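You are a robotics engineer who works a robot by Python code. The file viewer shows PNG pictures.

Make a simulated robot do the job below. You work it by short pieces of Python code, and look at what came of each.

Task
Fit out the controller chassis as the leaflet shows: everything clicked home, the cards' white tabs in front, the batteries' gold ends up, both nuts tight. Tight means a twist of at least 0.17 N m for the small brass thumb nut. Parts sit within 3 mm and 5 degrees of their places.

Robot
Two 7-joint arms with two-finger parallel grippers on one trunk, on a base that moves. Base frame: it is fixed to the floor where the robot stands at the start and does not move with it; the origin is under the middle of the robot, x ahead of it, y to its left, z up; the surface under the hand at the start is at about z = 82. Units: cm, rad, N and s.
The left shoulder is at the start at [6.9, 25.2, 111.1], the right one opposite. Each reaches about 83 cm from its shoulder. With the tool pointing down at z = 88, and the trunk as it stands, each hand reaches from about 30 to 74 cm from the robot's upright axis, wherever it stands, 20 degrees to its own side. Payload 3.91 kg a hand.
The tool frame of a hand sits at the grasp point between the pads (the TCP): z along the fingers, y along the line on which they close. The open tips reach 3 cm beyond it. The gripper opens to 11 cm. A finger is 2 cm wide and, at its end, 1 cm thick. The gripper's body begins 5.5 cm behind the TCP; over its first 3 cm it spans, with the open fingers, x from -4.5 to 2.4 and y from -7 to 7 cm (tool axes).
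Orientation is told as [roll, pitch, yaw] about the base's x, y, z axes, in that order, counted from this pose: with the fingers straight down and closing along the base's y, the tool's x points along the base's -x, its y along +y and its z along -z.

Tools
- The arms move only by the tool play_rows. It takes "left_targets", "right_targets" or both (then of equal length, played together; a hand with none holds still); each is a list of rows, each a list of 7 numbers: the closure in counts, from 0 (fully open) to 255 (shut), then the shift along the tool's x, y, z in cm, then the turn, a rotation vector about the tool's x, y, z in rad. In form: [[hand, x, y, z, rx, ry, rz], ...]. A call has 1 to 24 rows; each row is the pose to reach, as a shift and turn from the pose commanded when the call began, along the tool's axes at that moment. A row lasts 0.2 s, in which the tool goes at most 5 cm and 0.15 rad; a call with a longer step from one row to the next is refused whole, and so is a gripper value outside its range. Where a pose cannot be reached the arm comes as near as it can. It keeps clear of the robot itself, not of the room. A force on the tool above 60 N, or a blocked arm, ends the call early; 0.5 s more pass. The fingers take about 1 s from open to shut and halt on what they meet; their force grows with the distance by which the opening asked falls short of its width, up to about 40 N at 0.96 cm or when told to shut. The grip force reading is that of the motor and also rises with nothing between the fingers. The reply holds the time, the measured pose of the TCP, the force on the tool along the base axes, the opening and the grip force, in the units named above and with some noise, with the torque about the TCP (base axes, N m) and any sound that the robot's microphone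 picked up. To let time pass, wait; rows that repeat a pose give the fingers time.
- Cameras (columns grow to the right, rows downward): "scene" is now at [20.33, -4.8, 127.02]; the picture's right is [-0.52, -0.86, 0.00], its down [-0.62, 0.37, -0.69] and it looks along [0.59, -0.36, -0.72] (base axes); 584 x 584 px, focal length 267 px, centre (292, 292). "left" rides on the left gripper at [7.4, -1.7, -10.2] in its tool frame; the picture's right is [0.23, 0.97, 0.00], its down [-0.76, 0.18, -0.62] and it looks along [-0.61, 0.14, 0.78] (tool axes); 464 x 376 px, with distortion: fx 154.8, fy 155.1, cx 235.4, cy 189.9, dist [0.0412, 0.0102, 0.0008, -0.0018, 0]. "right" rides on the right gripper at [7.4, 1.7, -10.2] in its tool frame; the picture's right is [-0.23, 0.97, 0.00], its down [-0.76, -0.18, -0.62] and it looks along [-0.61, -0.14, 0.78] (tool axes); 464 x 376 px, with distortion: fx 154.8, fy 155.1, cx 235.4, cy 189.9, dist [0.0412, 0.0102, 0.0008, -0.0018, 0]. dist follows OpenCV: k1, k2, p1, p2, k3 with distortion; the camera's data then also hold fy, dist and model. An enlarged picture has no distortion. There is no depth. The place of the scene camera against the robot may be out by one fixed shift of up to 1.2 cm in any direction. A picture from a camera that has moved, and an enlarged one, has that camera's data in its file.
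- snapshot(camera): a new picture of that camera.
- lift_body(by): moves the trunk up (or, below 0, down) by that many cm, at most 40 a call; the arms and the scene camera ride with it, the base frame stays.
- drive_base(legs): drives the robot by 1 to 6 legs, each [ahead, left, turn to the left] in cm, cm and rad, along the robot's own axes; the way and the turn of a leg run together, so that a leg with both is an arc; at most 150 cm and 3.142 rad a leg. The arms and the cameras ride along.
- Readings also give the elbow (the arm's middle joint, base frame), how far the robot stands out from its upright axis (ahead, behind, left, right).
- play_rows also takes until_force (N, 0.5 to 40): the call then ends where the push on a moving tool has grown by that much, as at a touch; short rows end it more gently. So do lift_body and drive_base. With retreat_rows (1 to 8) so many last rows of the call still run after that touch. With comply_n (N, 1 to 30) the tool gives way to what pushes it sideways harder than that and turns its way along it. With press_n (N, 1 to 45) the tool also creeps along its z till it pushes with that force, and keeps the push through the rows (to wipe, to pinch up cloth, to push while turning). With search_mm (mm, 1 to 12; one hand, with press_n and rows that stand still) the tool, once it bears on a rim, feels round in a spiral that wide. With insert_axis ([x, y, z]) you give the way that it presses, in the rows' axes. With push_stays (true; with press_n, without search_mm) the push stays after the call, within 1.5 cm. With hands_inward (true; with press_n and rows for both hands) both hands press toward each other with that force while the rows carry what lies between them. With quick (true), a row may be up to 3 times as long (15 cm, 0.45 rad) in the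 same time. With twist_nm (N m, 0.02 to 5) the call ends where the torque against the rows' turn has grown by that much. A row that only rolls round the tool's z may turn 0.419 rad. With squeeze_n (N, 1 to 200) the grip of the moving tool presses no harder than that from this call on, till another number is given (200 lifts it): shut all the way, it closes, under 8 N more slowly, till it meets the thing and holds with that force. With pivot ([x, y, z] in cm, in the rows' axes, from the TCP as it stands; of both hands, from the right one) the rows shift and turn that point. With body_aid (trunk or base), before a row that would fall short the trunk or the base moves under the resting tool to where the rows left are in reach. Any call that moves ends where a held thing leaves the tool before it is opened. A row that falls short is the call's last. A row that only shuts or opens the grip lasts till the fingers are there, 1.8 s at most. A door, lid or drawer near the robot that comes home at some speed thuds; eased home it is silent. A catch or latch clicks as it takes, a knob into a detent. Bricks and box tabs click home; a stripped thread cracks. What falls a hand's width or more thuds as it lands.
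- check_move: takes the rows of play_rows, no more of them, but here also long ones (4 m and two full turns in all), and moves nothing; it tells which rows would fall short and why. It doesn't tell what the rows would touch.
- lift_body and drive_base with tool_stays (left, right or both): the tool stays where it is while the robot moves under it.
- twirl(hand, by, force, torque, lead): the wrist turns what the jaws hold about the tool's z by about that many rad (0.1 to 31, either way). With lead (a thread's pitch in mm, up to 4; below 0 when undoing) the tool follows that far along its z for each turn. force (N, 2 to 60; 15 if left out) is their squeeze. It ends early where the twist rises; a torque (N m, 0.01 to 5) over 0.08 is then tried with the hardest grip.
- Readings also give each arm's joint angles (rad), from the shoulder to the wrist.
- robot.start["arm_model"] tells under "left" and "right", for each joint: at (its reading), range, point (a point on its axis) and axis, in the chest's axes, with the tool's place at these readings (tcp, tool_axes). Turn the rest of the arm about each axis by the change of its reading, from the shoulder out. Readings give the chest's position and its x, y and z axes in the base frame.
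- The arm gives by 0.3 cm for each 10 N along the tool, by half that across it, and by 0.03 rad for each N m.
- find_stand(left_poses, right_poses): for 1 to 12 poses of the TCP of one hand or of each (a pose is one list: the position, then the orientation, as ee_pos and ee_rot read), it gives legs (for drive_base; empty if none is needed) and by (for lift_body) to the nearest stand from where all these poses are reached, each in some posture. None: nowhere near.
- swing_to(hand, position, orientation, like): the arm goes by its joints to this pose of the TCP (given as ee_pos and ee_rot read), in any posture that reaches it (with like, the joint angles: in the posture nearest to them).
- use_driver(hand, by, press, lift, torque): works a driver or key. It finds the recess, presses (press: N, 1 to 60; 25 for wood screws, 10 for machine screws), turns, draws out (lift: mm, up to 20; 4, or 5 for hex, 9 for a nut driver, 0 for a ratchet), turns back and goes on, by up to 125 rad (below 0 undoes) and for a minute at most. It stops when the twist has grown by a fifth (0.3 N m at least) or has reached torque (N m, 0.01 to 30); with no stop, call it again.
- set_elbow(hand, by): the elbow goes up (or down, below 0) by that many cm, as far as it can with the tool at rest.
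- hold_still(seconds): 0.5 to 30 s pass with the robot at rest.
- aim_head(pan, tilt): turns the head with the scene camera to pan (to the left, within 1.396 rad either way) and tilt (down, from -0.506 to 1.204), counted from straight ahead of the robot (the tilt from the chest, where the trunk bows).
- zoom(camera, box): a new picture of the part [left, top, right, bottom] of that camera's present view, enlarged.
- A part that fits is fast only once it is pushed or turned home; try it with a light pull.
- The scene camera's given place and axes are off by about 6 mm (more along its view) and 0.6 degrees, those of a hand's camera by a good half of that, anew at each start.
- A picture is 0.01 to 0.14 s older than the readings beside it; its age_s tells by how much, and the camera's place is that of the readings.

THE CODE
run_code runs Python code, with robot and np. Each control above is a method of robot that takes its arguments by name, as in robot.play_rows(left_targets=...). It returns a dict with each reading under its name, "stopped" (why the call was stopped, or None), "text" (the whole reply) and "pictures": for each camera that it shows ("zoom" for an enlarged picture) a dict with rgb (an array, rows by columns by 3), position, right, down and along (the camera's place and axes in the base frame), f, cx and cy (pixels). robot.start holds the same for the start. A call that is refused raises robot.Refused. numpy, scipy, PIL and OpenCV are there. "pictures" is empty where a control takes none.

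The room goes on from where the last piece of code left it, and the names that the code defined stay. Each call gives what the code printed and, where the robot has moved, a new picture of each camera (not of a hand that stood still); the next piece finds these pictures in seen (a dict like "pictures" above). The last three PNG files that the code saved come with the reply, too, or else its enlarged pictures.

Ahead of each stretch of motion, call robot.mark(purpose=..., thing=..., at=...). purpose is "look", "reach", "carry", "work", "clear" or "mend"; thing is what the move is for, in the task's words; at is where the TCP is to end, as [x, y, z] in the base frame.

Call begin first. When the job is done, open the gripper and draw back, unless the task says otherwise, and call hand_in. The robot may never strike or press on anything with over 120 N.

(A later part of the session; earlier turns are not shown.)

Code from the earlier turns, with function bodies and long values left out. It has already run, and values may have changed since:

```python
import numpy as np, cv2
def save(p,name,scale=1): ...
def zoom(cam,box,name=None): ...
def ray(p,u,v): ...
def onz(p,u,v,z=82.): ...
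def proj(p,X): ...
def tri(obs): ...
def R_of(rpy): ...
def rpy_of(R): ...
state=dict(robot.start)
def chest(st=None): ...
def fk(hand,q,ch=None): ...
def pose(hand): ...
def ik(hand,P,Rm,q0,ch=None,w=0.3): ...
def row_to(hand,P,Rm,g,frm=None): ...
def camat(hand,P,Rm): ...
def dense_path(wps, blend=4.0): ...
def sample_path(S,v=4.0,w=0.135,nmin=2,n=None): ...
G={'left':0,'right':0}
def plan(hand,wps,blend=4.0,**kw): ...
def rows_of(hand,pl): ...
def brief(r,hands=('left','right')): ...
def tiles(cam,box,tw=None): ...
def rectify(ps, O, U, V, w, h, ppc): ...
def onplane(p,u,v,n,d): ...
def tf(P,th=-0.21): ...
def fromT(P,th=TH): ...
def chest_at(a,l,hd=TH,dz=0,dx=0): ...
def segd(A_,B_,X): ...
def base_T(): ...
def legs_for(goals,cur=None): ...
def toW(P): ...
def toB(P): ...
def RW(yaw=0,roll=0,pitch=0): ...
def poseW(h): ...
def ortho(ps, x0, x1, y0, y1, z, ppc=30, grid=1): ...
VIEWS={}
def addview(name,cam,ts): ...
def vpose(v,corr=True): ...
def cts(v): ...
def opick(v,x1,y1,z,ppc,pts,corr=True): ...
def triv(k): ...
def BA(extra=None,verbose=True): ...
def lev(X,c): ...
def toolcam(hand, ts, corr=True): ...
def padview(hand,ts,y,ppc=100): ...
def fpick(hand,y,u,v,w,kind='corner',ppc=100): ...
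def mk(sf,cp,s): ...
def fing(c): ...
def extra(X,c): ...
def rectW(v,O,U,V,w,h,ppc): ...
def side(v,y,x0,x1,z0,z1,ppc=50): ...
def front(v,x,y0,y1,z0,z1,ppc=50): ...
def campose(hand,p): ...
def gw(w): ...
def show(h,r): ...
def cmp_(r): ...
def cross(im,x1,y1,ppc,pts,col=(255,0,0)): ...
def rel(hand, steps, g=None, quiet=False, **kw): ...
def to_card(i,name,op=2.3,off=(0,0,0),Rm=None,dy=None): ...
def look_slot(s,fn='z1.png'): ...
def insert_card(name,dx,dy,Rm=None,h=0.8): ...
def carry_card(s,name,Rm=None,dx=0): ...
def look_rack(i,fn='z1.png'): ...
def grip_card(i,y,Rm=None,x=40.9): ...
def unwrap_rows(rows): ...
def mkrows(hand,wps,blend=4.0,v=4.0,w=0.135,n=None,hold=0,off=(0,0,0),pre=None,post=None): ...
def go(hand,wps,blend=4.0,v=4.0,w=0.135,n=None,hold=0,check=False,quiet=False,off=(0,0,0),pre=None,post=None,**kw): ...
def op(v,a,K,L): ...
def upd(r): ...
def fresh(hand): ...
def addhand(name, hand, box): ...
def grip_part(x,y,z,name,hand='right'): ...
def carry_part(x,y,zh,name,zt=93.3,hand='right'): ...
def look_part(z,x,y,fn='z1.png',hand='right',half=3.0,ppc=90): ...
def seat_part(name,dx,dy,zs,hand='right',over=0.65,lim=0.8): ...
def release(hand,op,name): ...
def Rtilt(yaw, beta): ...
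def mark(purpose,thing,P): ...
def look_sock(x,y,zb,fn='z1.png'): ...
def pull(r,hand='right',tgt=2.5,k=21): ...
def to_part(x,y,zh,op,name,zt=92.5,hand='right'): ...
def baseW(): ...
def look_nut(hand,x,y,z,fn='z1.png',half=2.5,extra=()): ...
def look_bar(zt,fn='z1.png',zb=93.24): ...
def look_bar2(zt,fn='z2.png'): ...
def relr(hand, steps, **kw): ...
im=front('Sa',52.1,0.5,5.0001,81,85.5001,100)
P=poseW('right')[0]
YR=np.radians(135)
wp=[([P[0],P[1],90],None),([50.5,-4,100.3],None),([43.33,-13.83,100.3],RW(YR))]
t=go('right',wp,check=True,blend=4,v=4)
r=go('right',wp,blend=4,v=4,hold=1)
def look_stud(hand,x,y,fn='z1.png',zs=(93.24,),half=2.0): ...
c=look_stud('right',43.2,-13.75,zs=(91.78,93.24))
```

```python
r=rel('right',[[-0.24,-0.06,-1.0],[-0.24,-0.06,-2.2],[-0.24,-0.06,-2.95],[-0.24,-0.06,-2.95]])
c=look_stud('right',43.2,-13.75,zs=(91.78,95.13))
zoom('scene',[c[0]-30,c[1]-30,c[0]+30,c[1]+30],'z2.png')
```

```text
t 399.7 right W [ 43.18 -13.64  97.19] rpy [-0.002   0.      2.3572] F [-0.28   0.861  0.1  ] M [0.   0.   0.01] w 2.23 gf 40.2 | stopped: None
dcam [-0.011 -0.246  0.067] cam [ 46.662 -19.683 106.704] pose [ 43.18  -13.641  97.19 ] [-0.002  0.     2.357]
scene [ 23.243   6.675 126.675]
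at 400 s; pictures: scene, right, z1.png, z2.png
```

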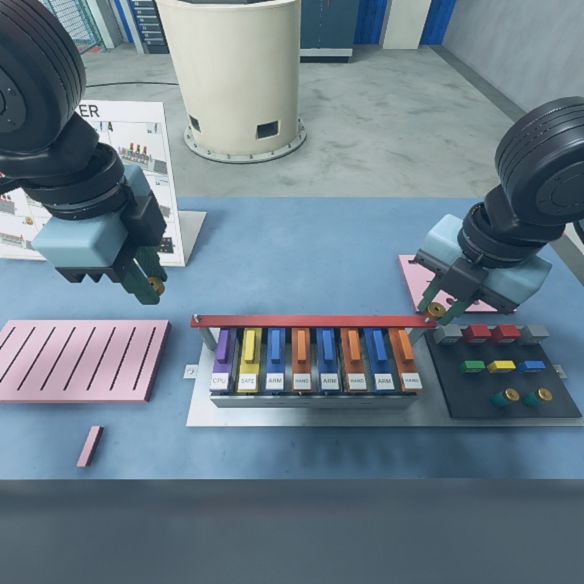

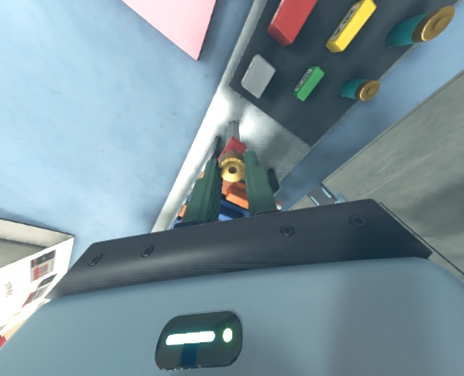

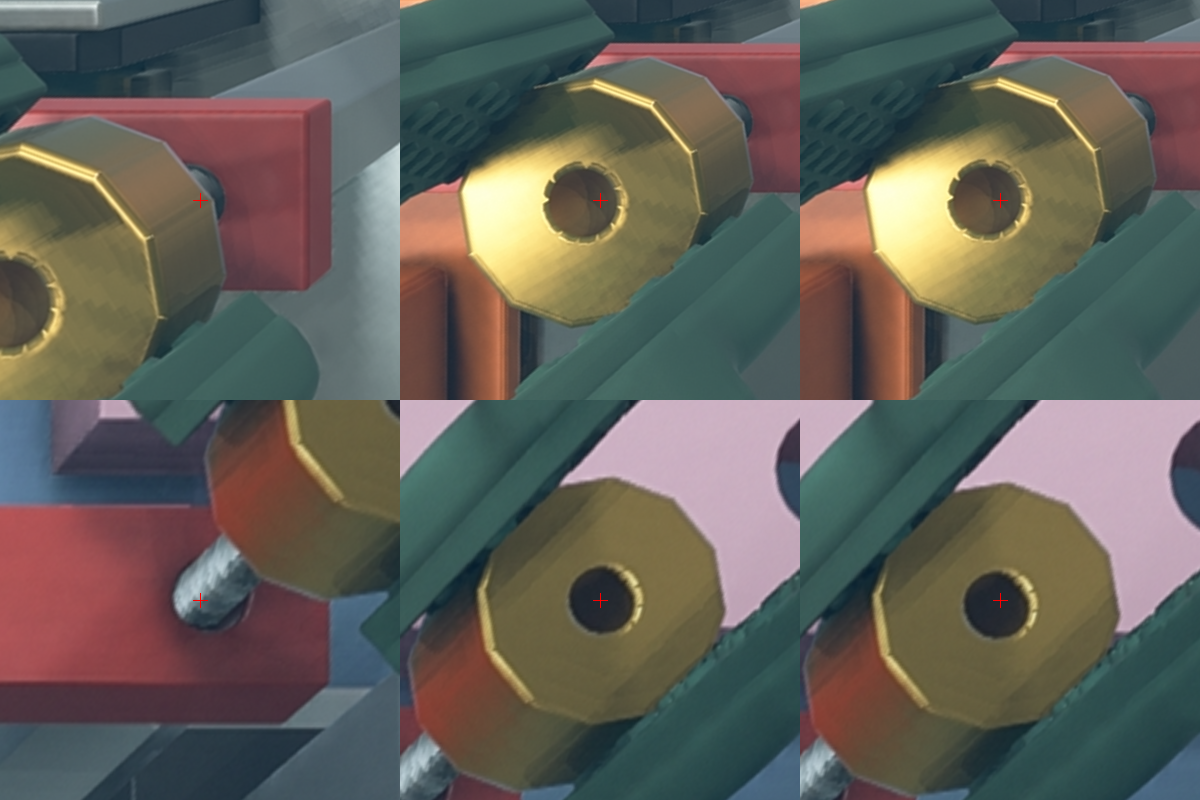

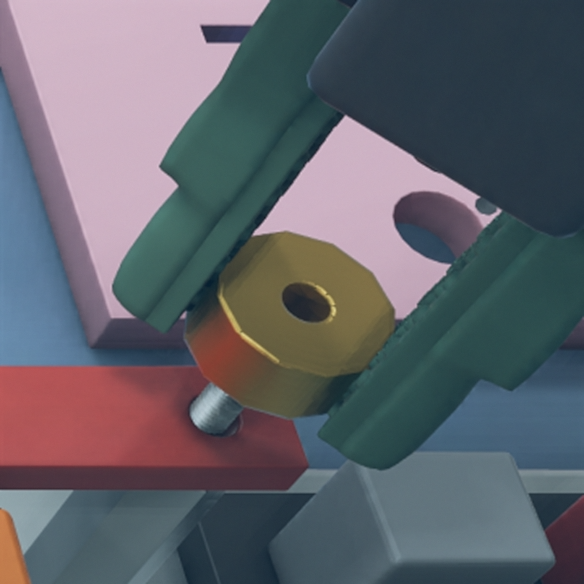

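```python
r=rel('right',[[0,0,-z] for z in np.arange(0.15,1.1,0.13)],until_force=3)
print(r['text'].split('\n')[-1])
c=look_stud('right',43.2,-13.75,zs=(91.78,94.7))
zoom('scene',[c[0]-30,c[1]-30,c[0]+30,c[1]+30],'z2.png')
```

```text
t 401.8 right W [ 43.16 -13.8   96.12] rpy [-0.002   0.      2.3572] F [-0.061  0.294 -0.5  ] M [0.035 0.028 0.03 ] w 2.23 gf 39.9 | stopped: None
head pan, tilt: [0.0, 0.948]
dcam [-0.06  -0.103  0.143] cam [ 46.65  -19.83  105.638] pose [ 43.161 -13.798  96.12 ] [-0.002  0.     2.357]
scene [ 23.282   6.683 126.545]
at 402 s; pictures: scene, right, z1.png, z2.png
```

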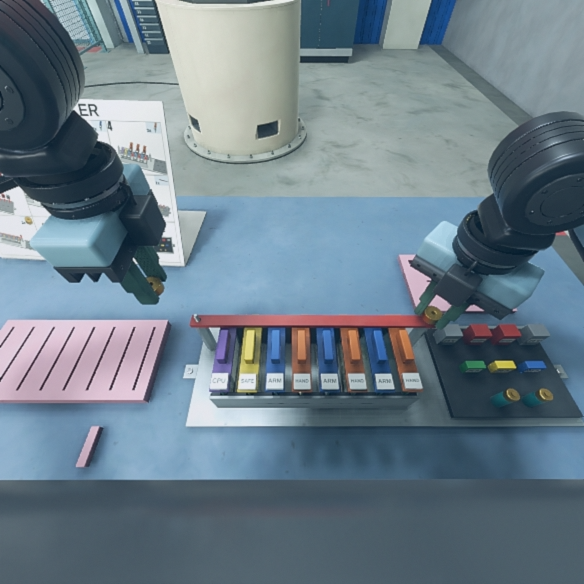

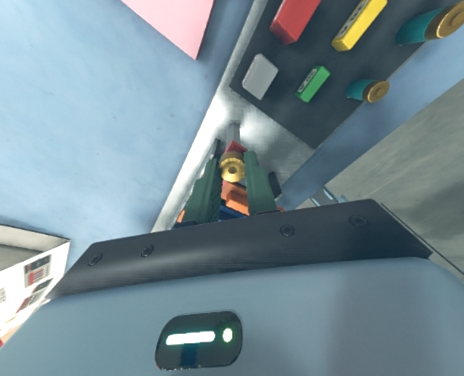

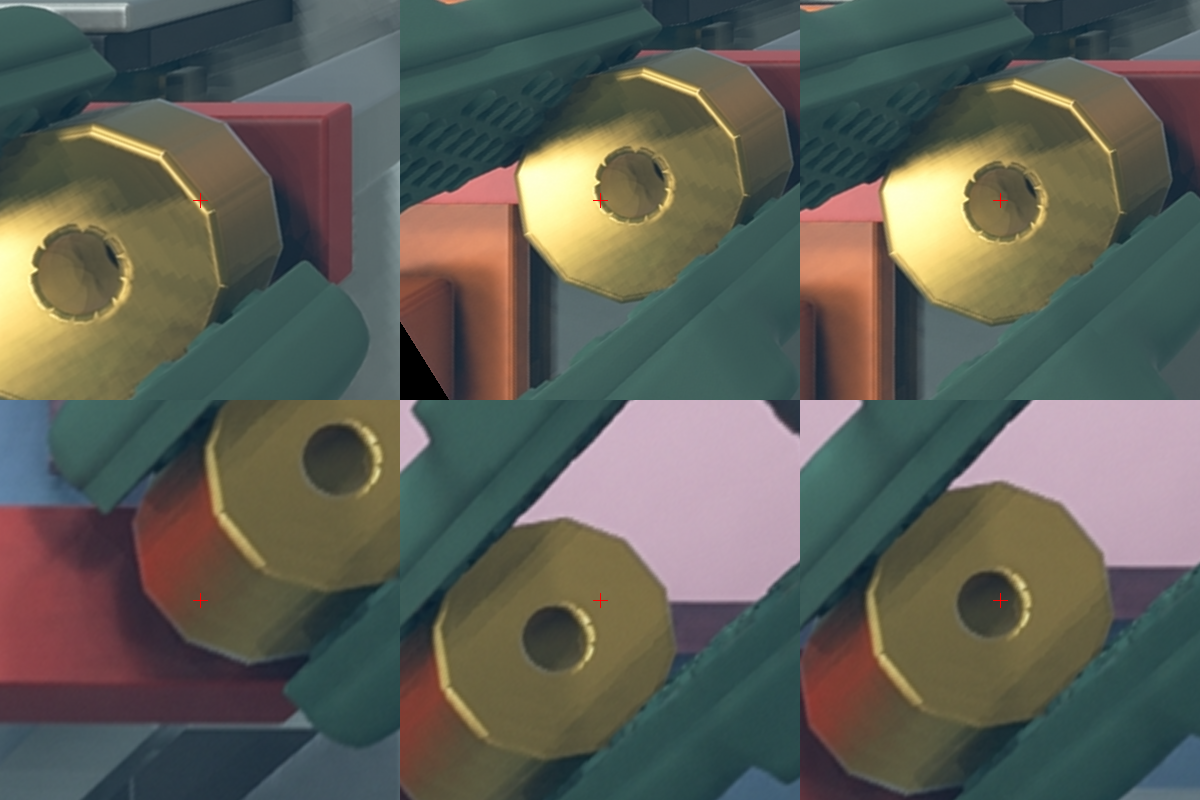

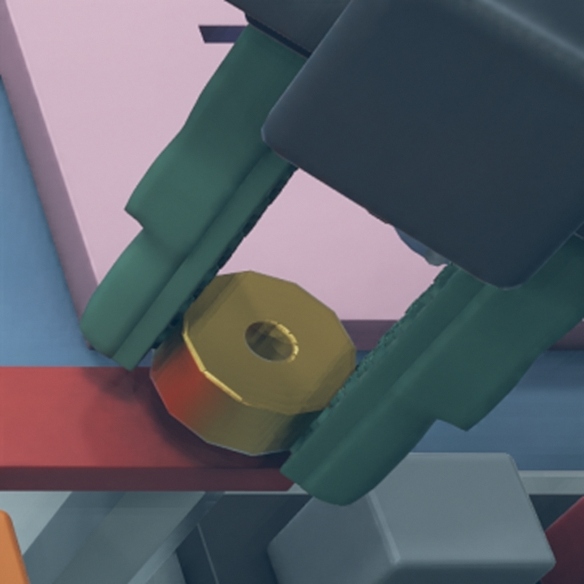

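```python
r=rel('right',[[0.02,-0.02,-z] for z in np.arange(0.12,1.1,0.12)],until_force=3)
print(r['text'].split('\n')[-1])
c=look_stud('right',43.2,-13.75,zs=(91.78,))
zoom('scene',[c[0]-30,c[1]-25,c[0]+30,c[1]+35],'z2.png')
```

```text
t 403.0 right W [ 43.15 -13.8   95.92] rpy [0.     0.     2.3572] F [ 0.651 -0.682  0.6  ] M [-0.018  0.037  0.01 ] w 2.23 gf 40.2 | stopped: stopped in row 3 (right hand): the force on the tool changed by as much as was asked; the commanded pose now lies on the row's line, as far along as the tool got
  | stopped in row 3 (right hand): the force on the tool changed by as much as was asked; the commanded pose now lies on the row's line, as far along as the tool got
stopped in row 3 (right hand): the force on the tool changed by as much as was asked; the commanded pose now lies on the row's line, as far along as the tool got
dcam [-0.057  0.004 -0.02 ] cam [ 46.633 -19.817 105.45 ] pose [ 43.152 -13.8    95.92 ] [0.    0.    2.357]
scene [ 23.282   6.683 126.545]
at 403 s; pictures: scene, z1.png, z2.png
```

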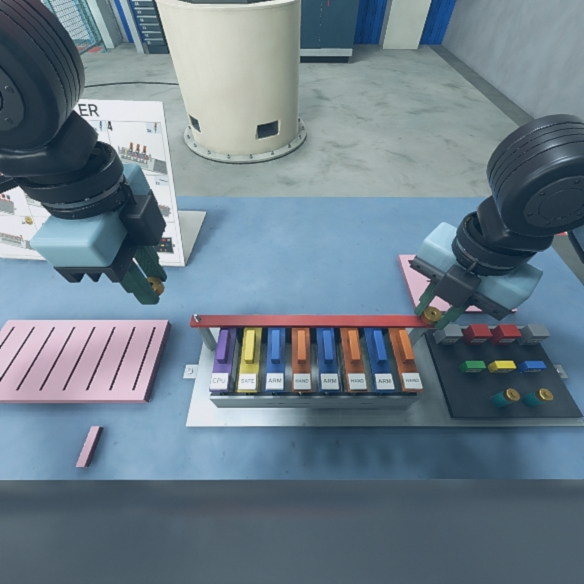

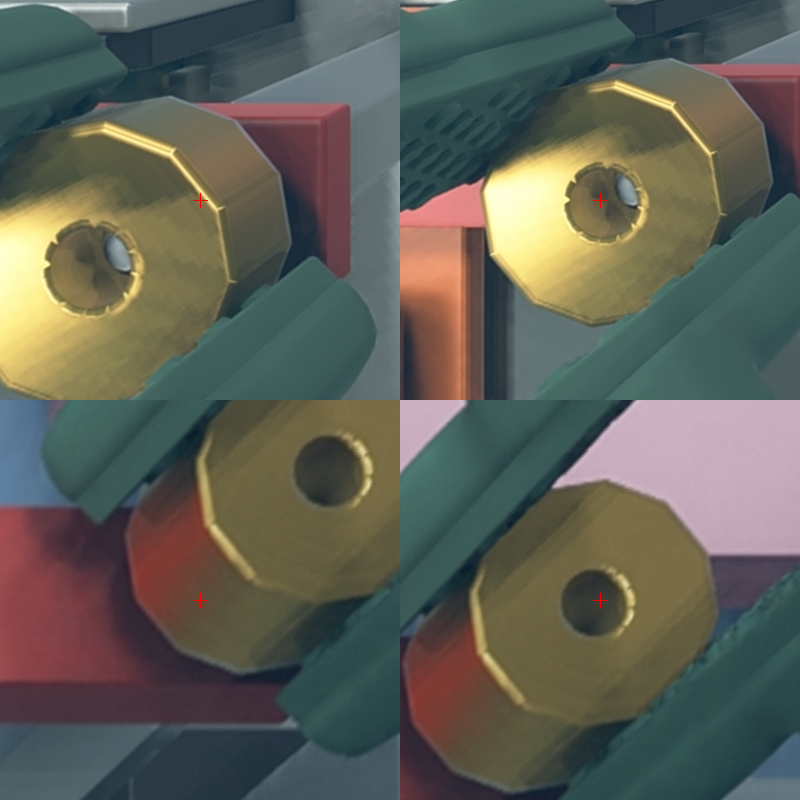

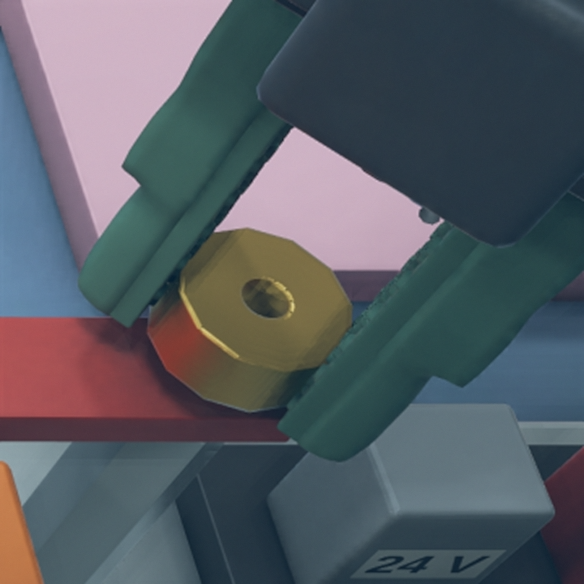

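```python
def nut_z(x,y,zs,fn='z1.png',half=1.8):
    c=proj(robot.snapshot(camera='scene')['pictures']['scene'],toB([x,y,93]))[0]
    addview('Sa','scene',tiles('scene',[c[0]-35,c[1]-35,c[0]+35,c[1]+35]));print('scene',toW(vpose('Sa')[0]))
    ims=[]
    for zz in zs:
        im=ortho(cts('Sa'),x-half,x+half+1e-4,y-half,y+half+1e-4,zz,100,grid=0)
        ims.append(cross(im,x+half,y+half,100,[(x,y)]))
    save(np.hstack(ims),fn);return c
mark('work','right brass thumb nut',[43.15,-13.8,95.3])
r=upd(robot.twirl(hand='right',by=9.4,force=15,torque=0.24,lead=1.0))
print(r['text']);G['right']=gw(r['right_gripper_width'])
fresh('right');print(poseW('right'))
c=look_stud('right',43.2,-13.75,zs=(91.78,93.24,93.7))
zoom('scene',[c[0]-30,c[1]-25,c[0]+30,c[1]+35],'z2.png')
```

```text
time_s: 430.1
left_ee_pos: [64.88, -55.37, 102.84]
left_ee_rot: [0.003, -0.002, 1.373]
left_contact_force: [-0.3, 0.2, -0.2]
left_mean force: [0.19, -0.25, -0.54]
left_moment: [0.02, 0.02, 0.0]
left_gripper_width: 2.39
left_grip_force: 39.8
left_joint angles: [2.344, 0.794, -1.531, 2.152, 1.859, -1.658, -0.188]
left_elbow: [67.49, -85.98, 118.34]
right_ee_pos: [72.4, -18.64, 95.86]
right_ee_rot: [0.001, -0.001, 2.175]
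right_contact_force: [-0.7, 0.4, 0.0]
right_mean force: [-0.42, 0.17, 0.1]
right_moment: [-0.01, -0.02, 0.02]
right_gripper_width: 3.54
right_grip_force: 0.1
right_joint angles: [1.667, 0.777, -0.979, 2.213, 1.51, -1.976, 2.1]
right_elbow: [87.04, 5.6, 102.68]
trunk travel left (down, up): [-37.9, 13.6]
robot x, y, heading: [108.11, -46.59, 2.937]
stands out: [46.0, 29.9, 53.3, 54.4]
chest position: [102.9, -45.32, 112.31]
chest axes: [[-0.8586, 0.1782, -0.4806], [-0.2032, -0.9791, 0.0], [-0.4706, 0.0976, 0.8769]]
head pan, tilt: [0.0, 0.948]
fingers rolled: 9.407
strokes: 4
(array([ 43.174, -13.908,  95.86 ]), array([ 0.001, -0.001, -0.763]))
dcam [ 0.07  -0.024 -0.082] cam [ 39.551  -7.978 105.392] pose [ 43.174 -13.908  95.86 ] [ 0.001 -0.001 -0.763]
scene [ 23.292   6.685 126.495]
at 430 s; pictures: scene, right, z1.png, z2.png
```

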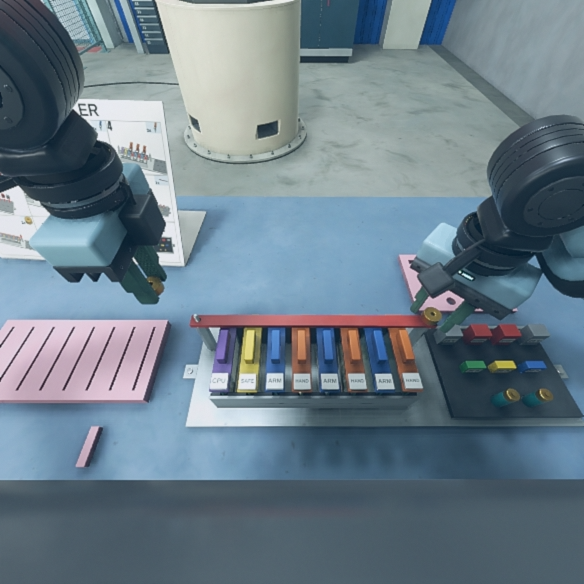

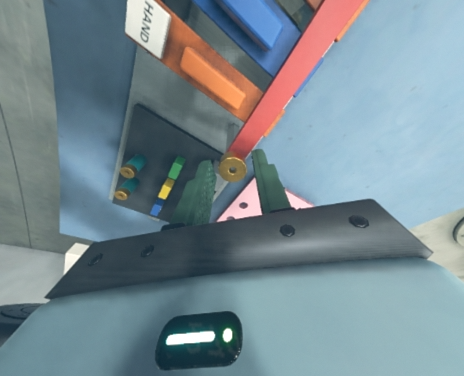

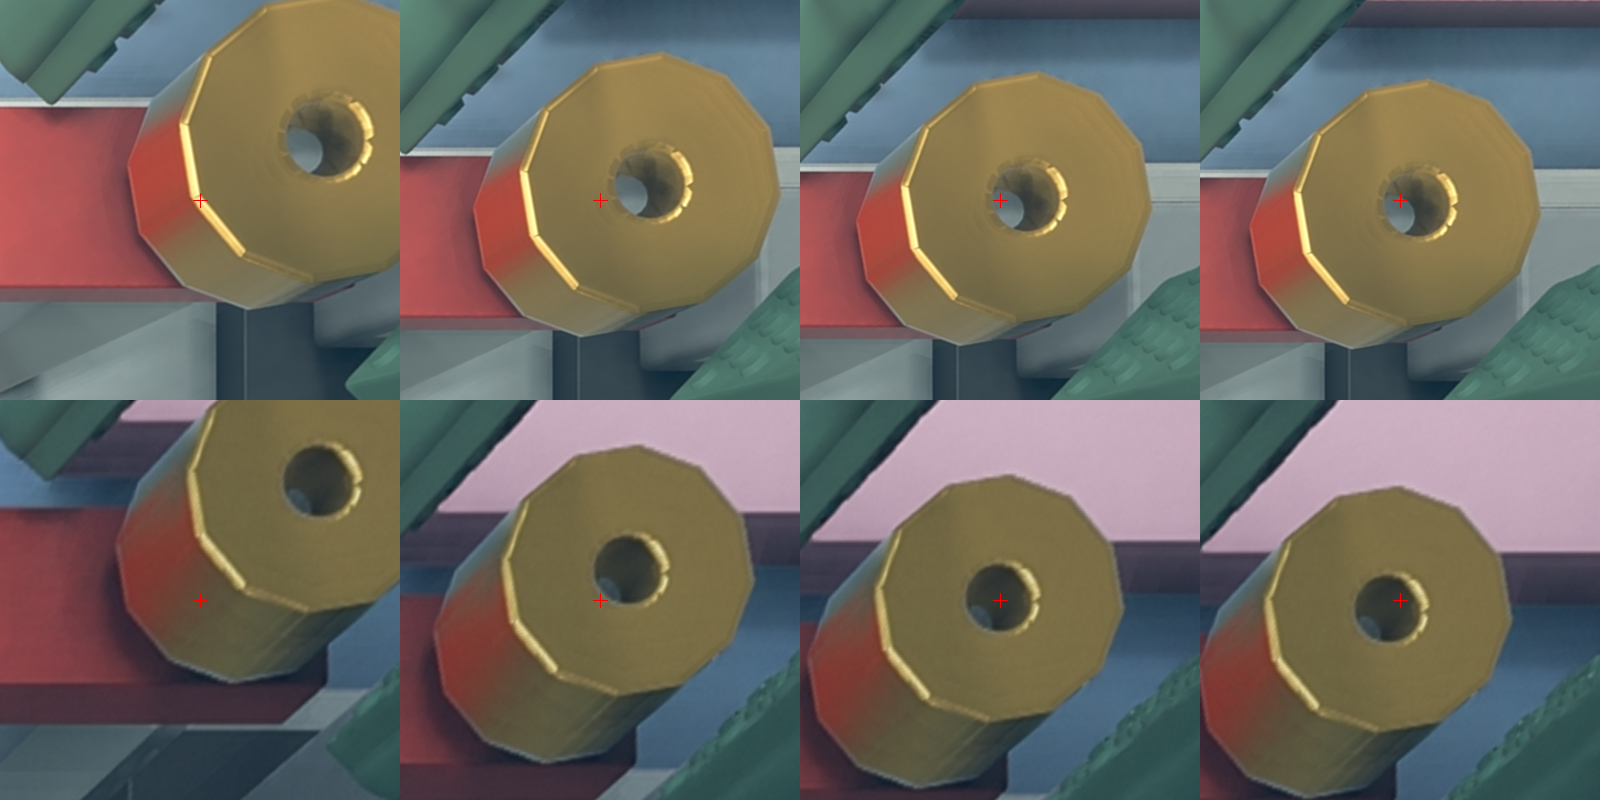

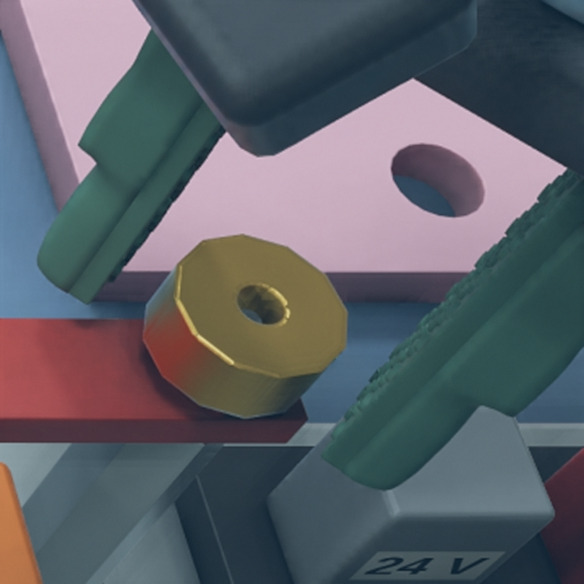

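```python
r=upd(robot.twirl(hand='right',by=31,force=15,torque=0.24,lead=1.0))
print('\n'.join(l for l in r['text'].split('\n') if not l.startswith('left')));G['right']=gw(r['right_gripper_width'])
fresh('right');print(poseW('right'),toW(state['right_elbow']))
c=look_stud('right',43.2,-13.75,zs=(91.78,93.24))
zoom('scene',[c[0]-30,c[1]-25,c[0]+30,c[1]+35],'z2.png')
```

```text
time_s: 506.0
right_ee_pos: [72.37, -18.79, 95.54]
right_ee_rot: [-0.003, 0.01, -2.904]
right_contact_force: [-0.9, -0.7, 0.3]
right_mean force: [0.04, 0.18, -0.16]
right_moment: [0.0, -0.01, 0.02]
right_gripper_width: 3.6
right_grip_force: 0.0
right_joint angles: [1.62, 0.75, -0.935, 2.208, 1.487, -2.019, 0.892]
right_elbow: [86.97, 5.11, 101.36]
trunk travel left (down, up): [-37.8, 13.6]
robot x, y, heading: [108.11, -46.59, 2.937]
stands out: [45.7, 29.9, 53.3, 53.8]
chest position: [102.9, -45.32, 112.31]
chest axes: [[-0.8586, 0.1782, -0.4806], [-0.2032, -0.9791, 0.0], [-0.4706, 0.0976, 0.8769]]
head pan, tilt: [0.0, 0.948]
fingers rolled: 18.588
strokes: 8
stopped: the twist at the wrist rose to the torque asked for
(array([ 43.173, -13.755,  95.54 ]), array([-0.003,  0.01 ,  0.441])) [ 33.707 -40.113 101.36 ]
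dcam [ 0.018 -0.103 -0.214] cam [ 36.405 -14.944 105.127] pose [ 43.173 -13.755  95.54 ] [-0.003  0.01   0.441]
scene [ 23.302   6.687 126.495]
at 506 s; pictures: scene, right, z1.png, z2.png
```

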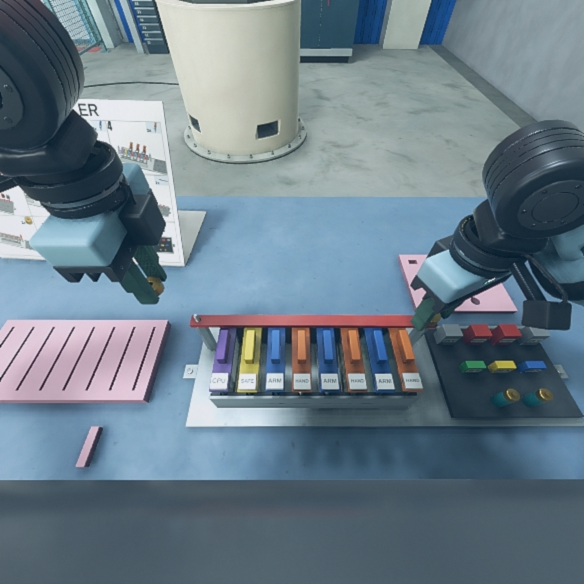

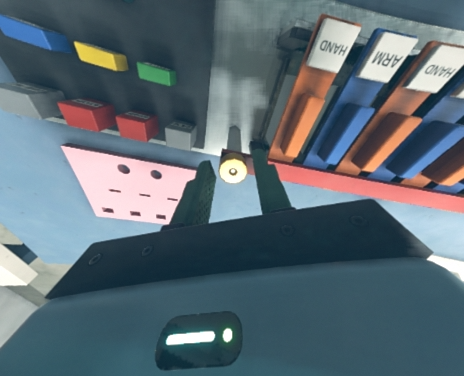

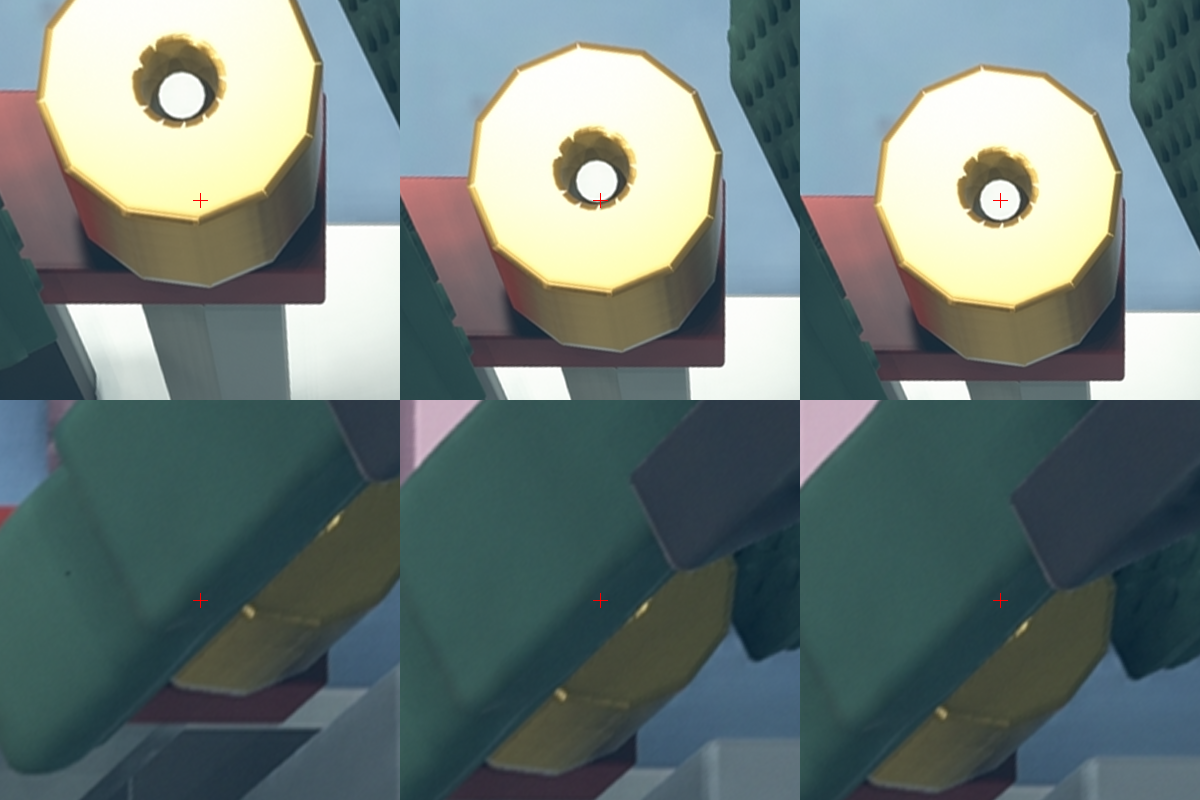

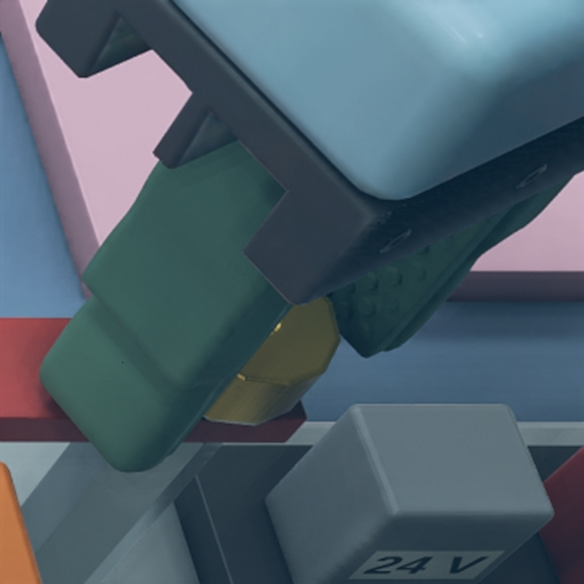

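```python
fresh('right');P=poseW('right')[0]
mark('clear','right brass thumb nut',[42,-20,105])
r=go('right',[([P[0],P[1],100],None),([42,-20,105],None)],blend=3)
YL=np.radians(-115)
mark('carry','left brass thumb nut',[43.3,20.38,95.9])
r=go('left',[([43.3,20.38,100.1],RW(YL))],hold=1)
c=look_stud('left',43.2,20.42,zs=(91.78,93.24))
zoom('scene',[c[0]-40,c[1]-45,c[0]+40,c[1]+35],'z2.png')
nut_z(43.2,-13.75,(93.3,93.4,93.5),'z3.png')
```

```text
t 507.5 right W [ 42.04 -20.08 104.87] rpy [-0.001   0.01    0.4422] F [0.233 0.354 0.2  ] M [ 0.    0.   -0.05] w 3.6 gf 0.0 | stopped: None
   cam-pose [ 42.039 -20.085 104.87 ] [-0.001  0.01   0.442]
t 508.8 left W [ 43.27  20.26 100.17] rpy [-0.003 -0.002 -2.006] F [-0.743 -0.358 -0.3  ] M [-0.018  0.037  0.01 ] w 2.39 gf 40.0 | stopped: None
   cam-pose [ 43.268  20.257 100.17 ] [-0.003 -0.002 -2.006]
dcam [-0.127  0.046 -0.208] cam [ 44.894  27.216 109.929] pose [ 43.268  20.257 100.17 ] [-0.003 -0.002 -2.006]
scene [ 23.292   6.685 126.515]
scene [ 23.292   6.685 126.515]
at 509 s; pictures: scene, right, left, z1.png, z2.png, z3.png
```

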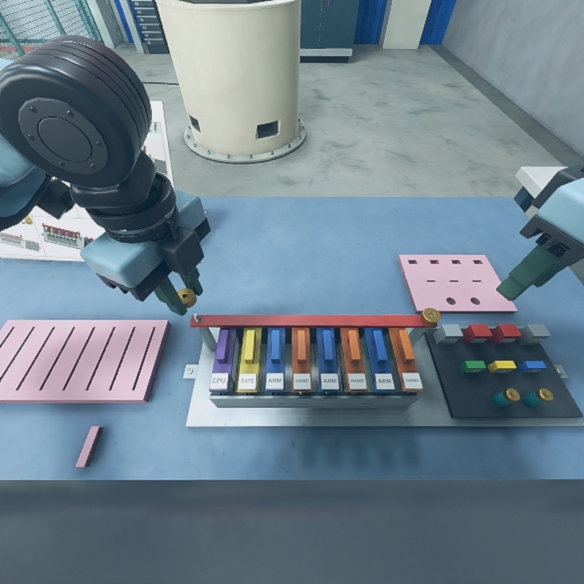

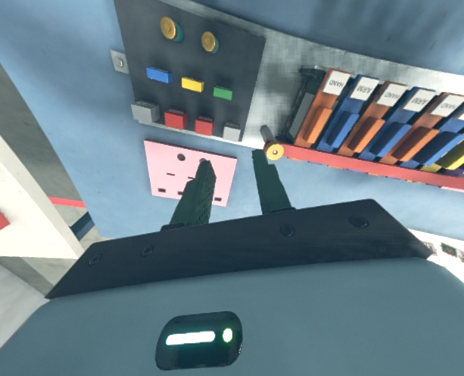

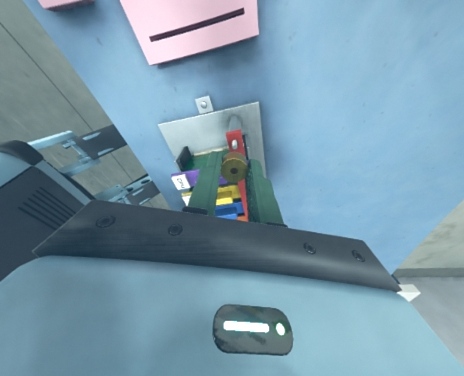

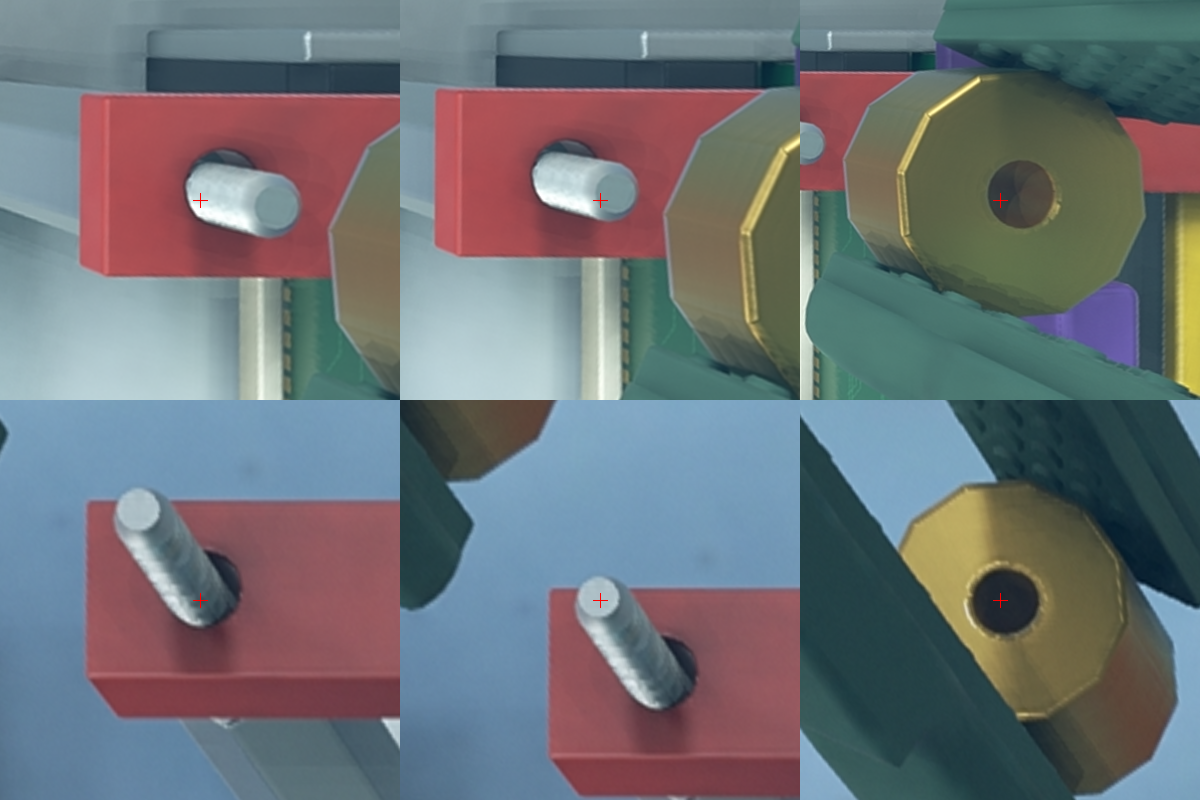

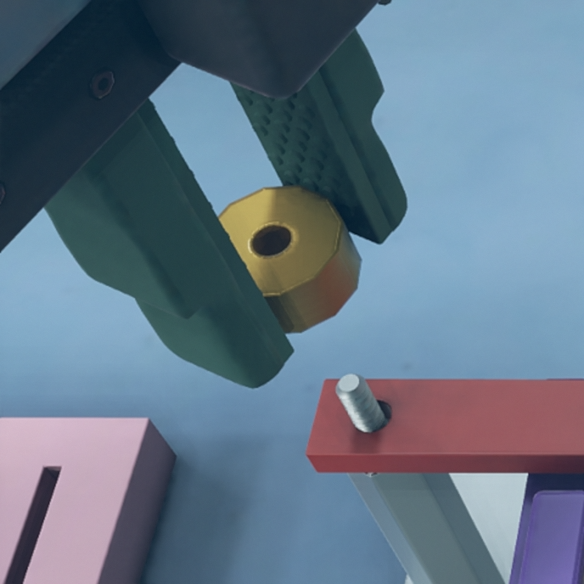

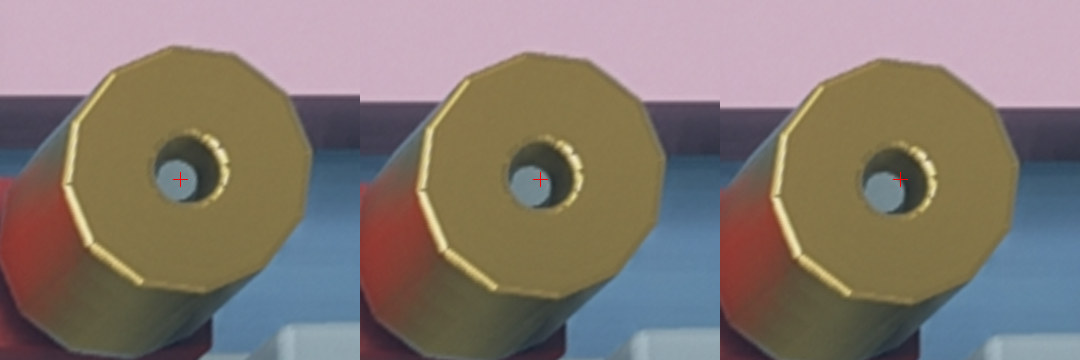

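```python
r=rel('left',[[0.025,0.06,-1.0],[0.025,0.06,-2.2],[0.025,0.06,-2.95],[0.025,0.06,-2.95]])
c=look_stud('left',43.2,20.42,zs=(91.78,95.24))
```

```text
t 509.9 left W [43.17 20.25 97.33] rpy [-0.001 -0.001 -2.004] F [-0.078 -0.118 -0.6  ] M [ 0.026 -0.025 -0.03 ] w 2.39 gf 40.1 | stopped: None
dcam [-0.03   0.248 -0.251] cam [ 44.758  27.21  107.092] pose [43.168 20.247 97.33 ] [-0.001 -0.001 -2.004]
scene [ 23.272   6.681 126.565]
at 510 s; pictures: scene, left, z1.png
```

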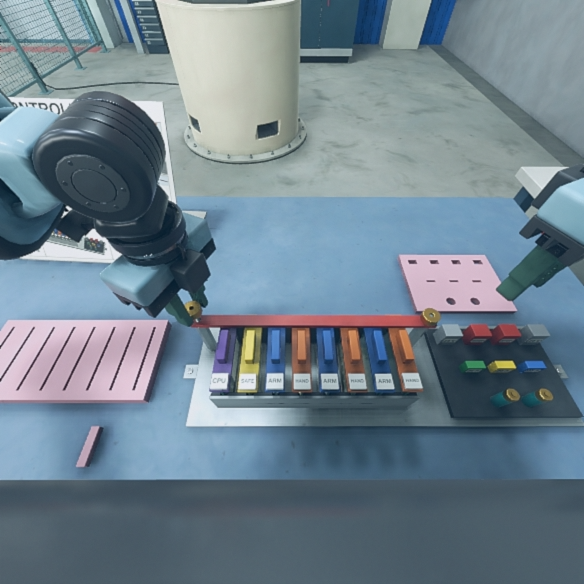

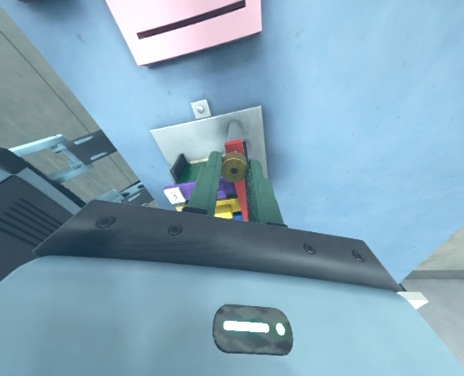

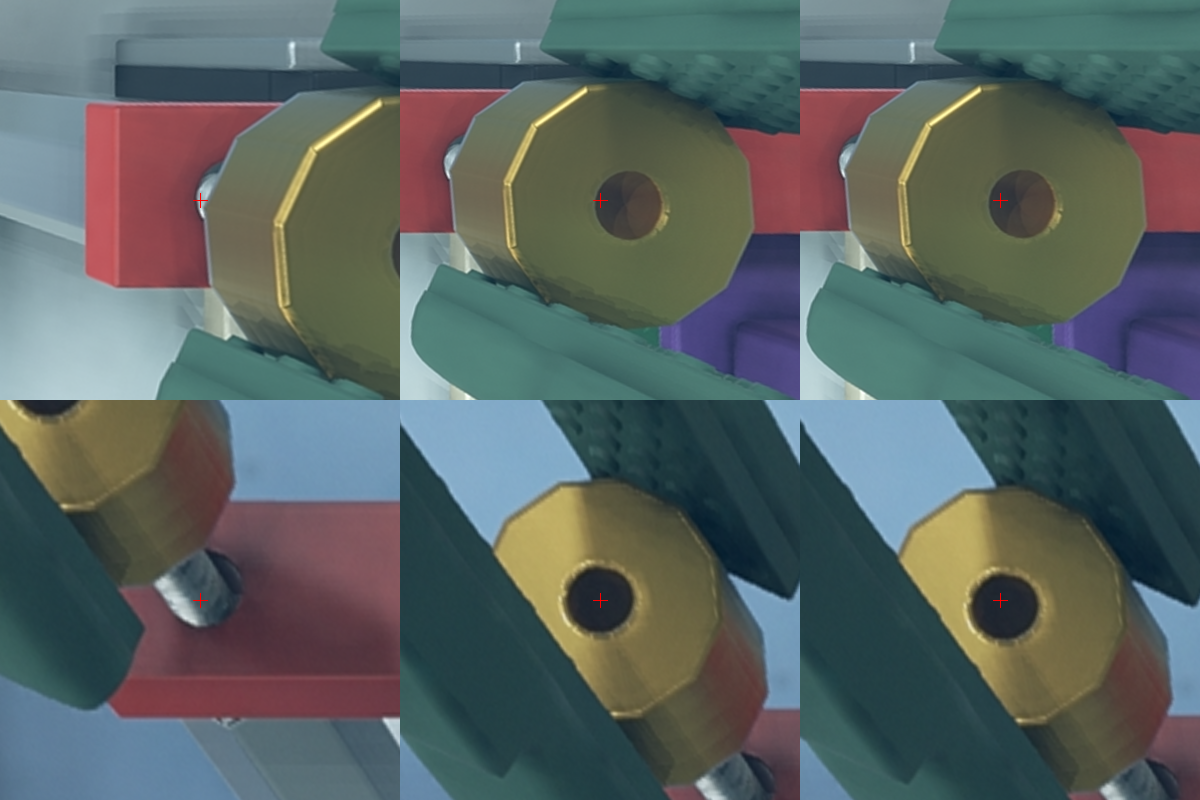

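```python
r=rel('left',[[0,0,-z] for z in np.arange(0.15,1.85,0.13)],until_force=3)
c=look_stud('left',43.2,20.42,zs=(91.78,93.87))
print(r['text'].split('\n')[-1],state['left_joint angles'],toW(state['left_elbow']))
```

```text
t 513.0 left W [43.28 20.36 96.03] rpy [-0.001 -0.001 -2.004] F [ 0.864 -0.23  -0.4  ] M [ 0.008 -0.039  0.01 ] w 2.39 gf 40.0 | stopped: stopped in row 13 (left hand): the force on the tool changed by as much as was asked; the commanded pose now lies on the row's line, as far along as the tool got
  | stopped in row 13 (left hand): the force on the tool changed by as much as was asked; the commanded pose now lies on the row's line, as far along as the tool got
dcam [-0.023  0.107 -0.251] cam [ 44.869  27.323 105.792] pose [43.277 20.361 96.03 ] [-0.001 -0.001 -2.004]
scene [ 23.272   6.681 126.565]
stopped in row 13 (left hand): the force on the tool changed by as much as was asked; the commanded pose now lies on the row's line, as far along as the tool got [2.185, 0.703, -1.583, 2.164, 1.677, -1.574, -0.543] [ 37.026  50.54  114.54 ]
at 513 s; pictures: scene, left, z1.png
```

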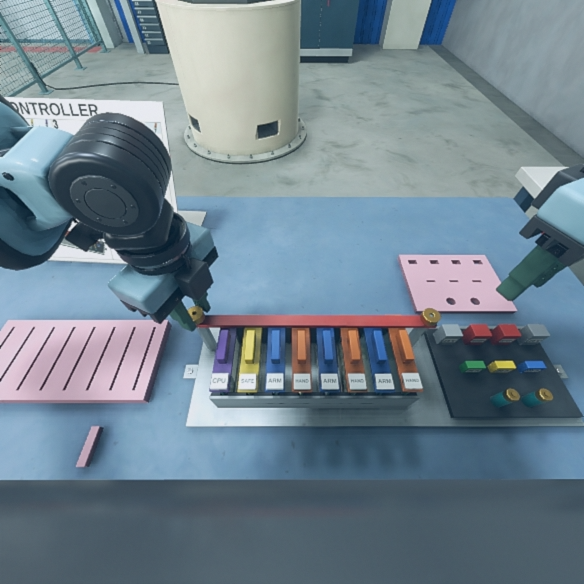

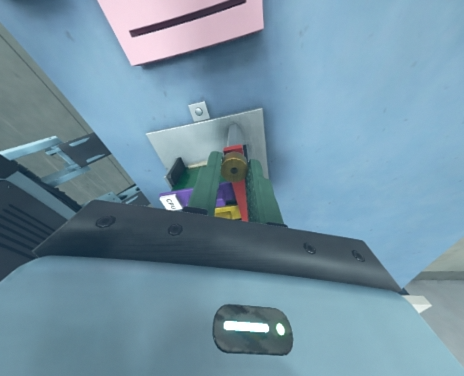

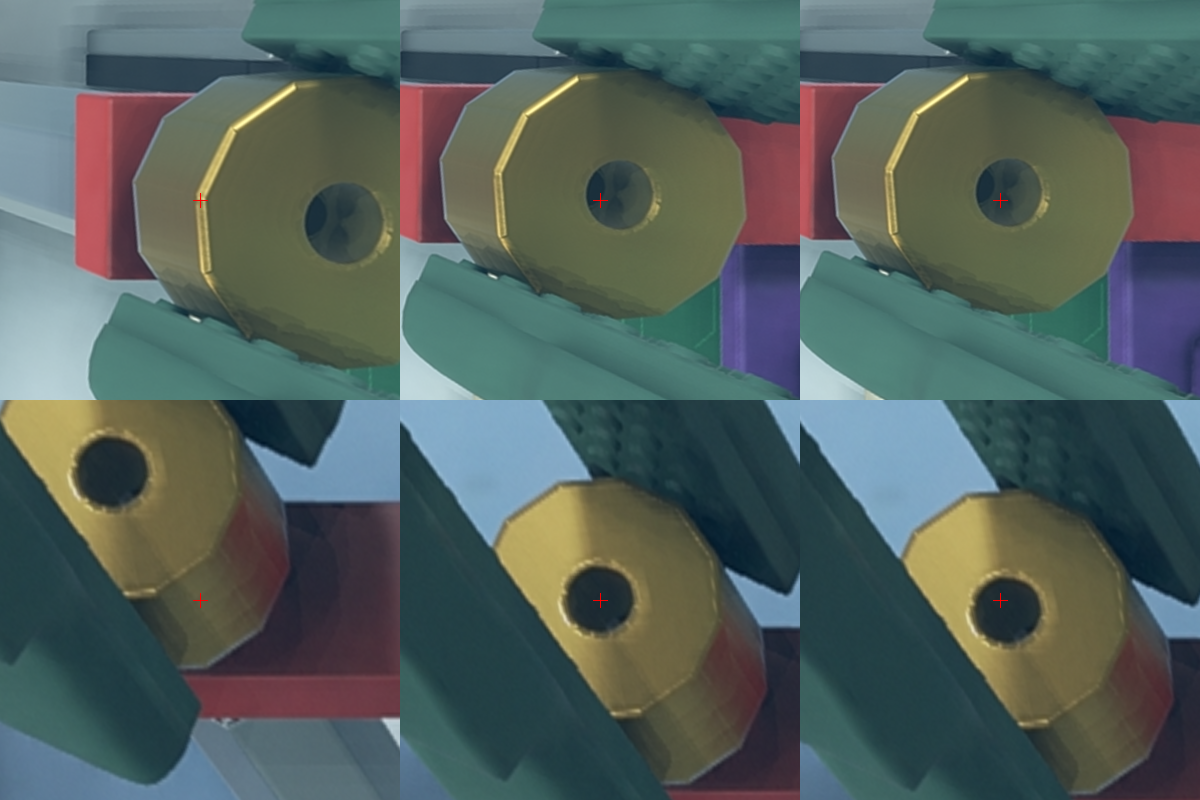

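```python
mark('work','left brass thumb nut',[43.28,20.36,95.55])
r=upd(robot.twirl(hand='left',by=31,force=15,torque=0.24,lead=1.0))
print('\n'.join(l for l in r['text'].split('\n') if not l.startswith('right')));G['left']=gw(r['left_gripper_width'])
fresh('left');print(poseW('left'),toW(state['left_elbow']))
c=look_stud('left',43.2,20.42,zs=(91.78,93.43))
zoom('scene',[c[0]-30,c[1]-25,c[0]+30,c[1]+35],'z2.png')
```

```text
time_s: 571.2
left_ee_pos: [65.45, -52.25, 95.78]
left_ee_rot: [-0.004, 0.002, -1.174]
left_contact_force: [-0.1, 0.2, 0.1]
left_mean force: [-0.24, -0.03, -0.13]
left_moment: [-0.01, -0.01, 0.01]
left_gripper_width: 3.82
left_grip_force: 0.1
left_joint angles: [1.74, 0.623, -1.086, 2.169, 1.494, -1.951, -2.644]
left_elbow: [65.49, -80.78, 103.46]
trunk travel left (down, up): [-37.9, 13.6]
robot x, y, heading: [108.11, -46.59, 2.937]
stands out: [48.4, 29.8, 49.9, 59.0]
chest position: [102.91, -45.32, 112.37]
chest axes: [[-0.859, 0.1782, -0.4799], [-0.2032, -0.9791, 0.0], [-0.4699, 0.0975, 0.8773]]
head pan, tilt: [0.0, 0.948]
fingers rolled: 17.802
strokes: 7
(array([43.184, 20.413, 95.78 ]), array([-0.004,  0.002,  2.171])) [ 37.377  48.346 103.46 ]
dcam [ 0.003  0.03  -0.059] cam [ 48.315  15.516 105.578] pose [43.184 20.413 95.78 ] [-0.004  0.002  2.171]
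scene [ 23.272   6.681 126.565]
at 571 s; pictures: scene, left, z1.png, z2.png
```

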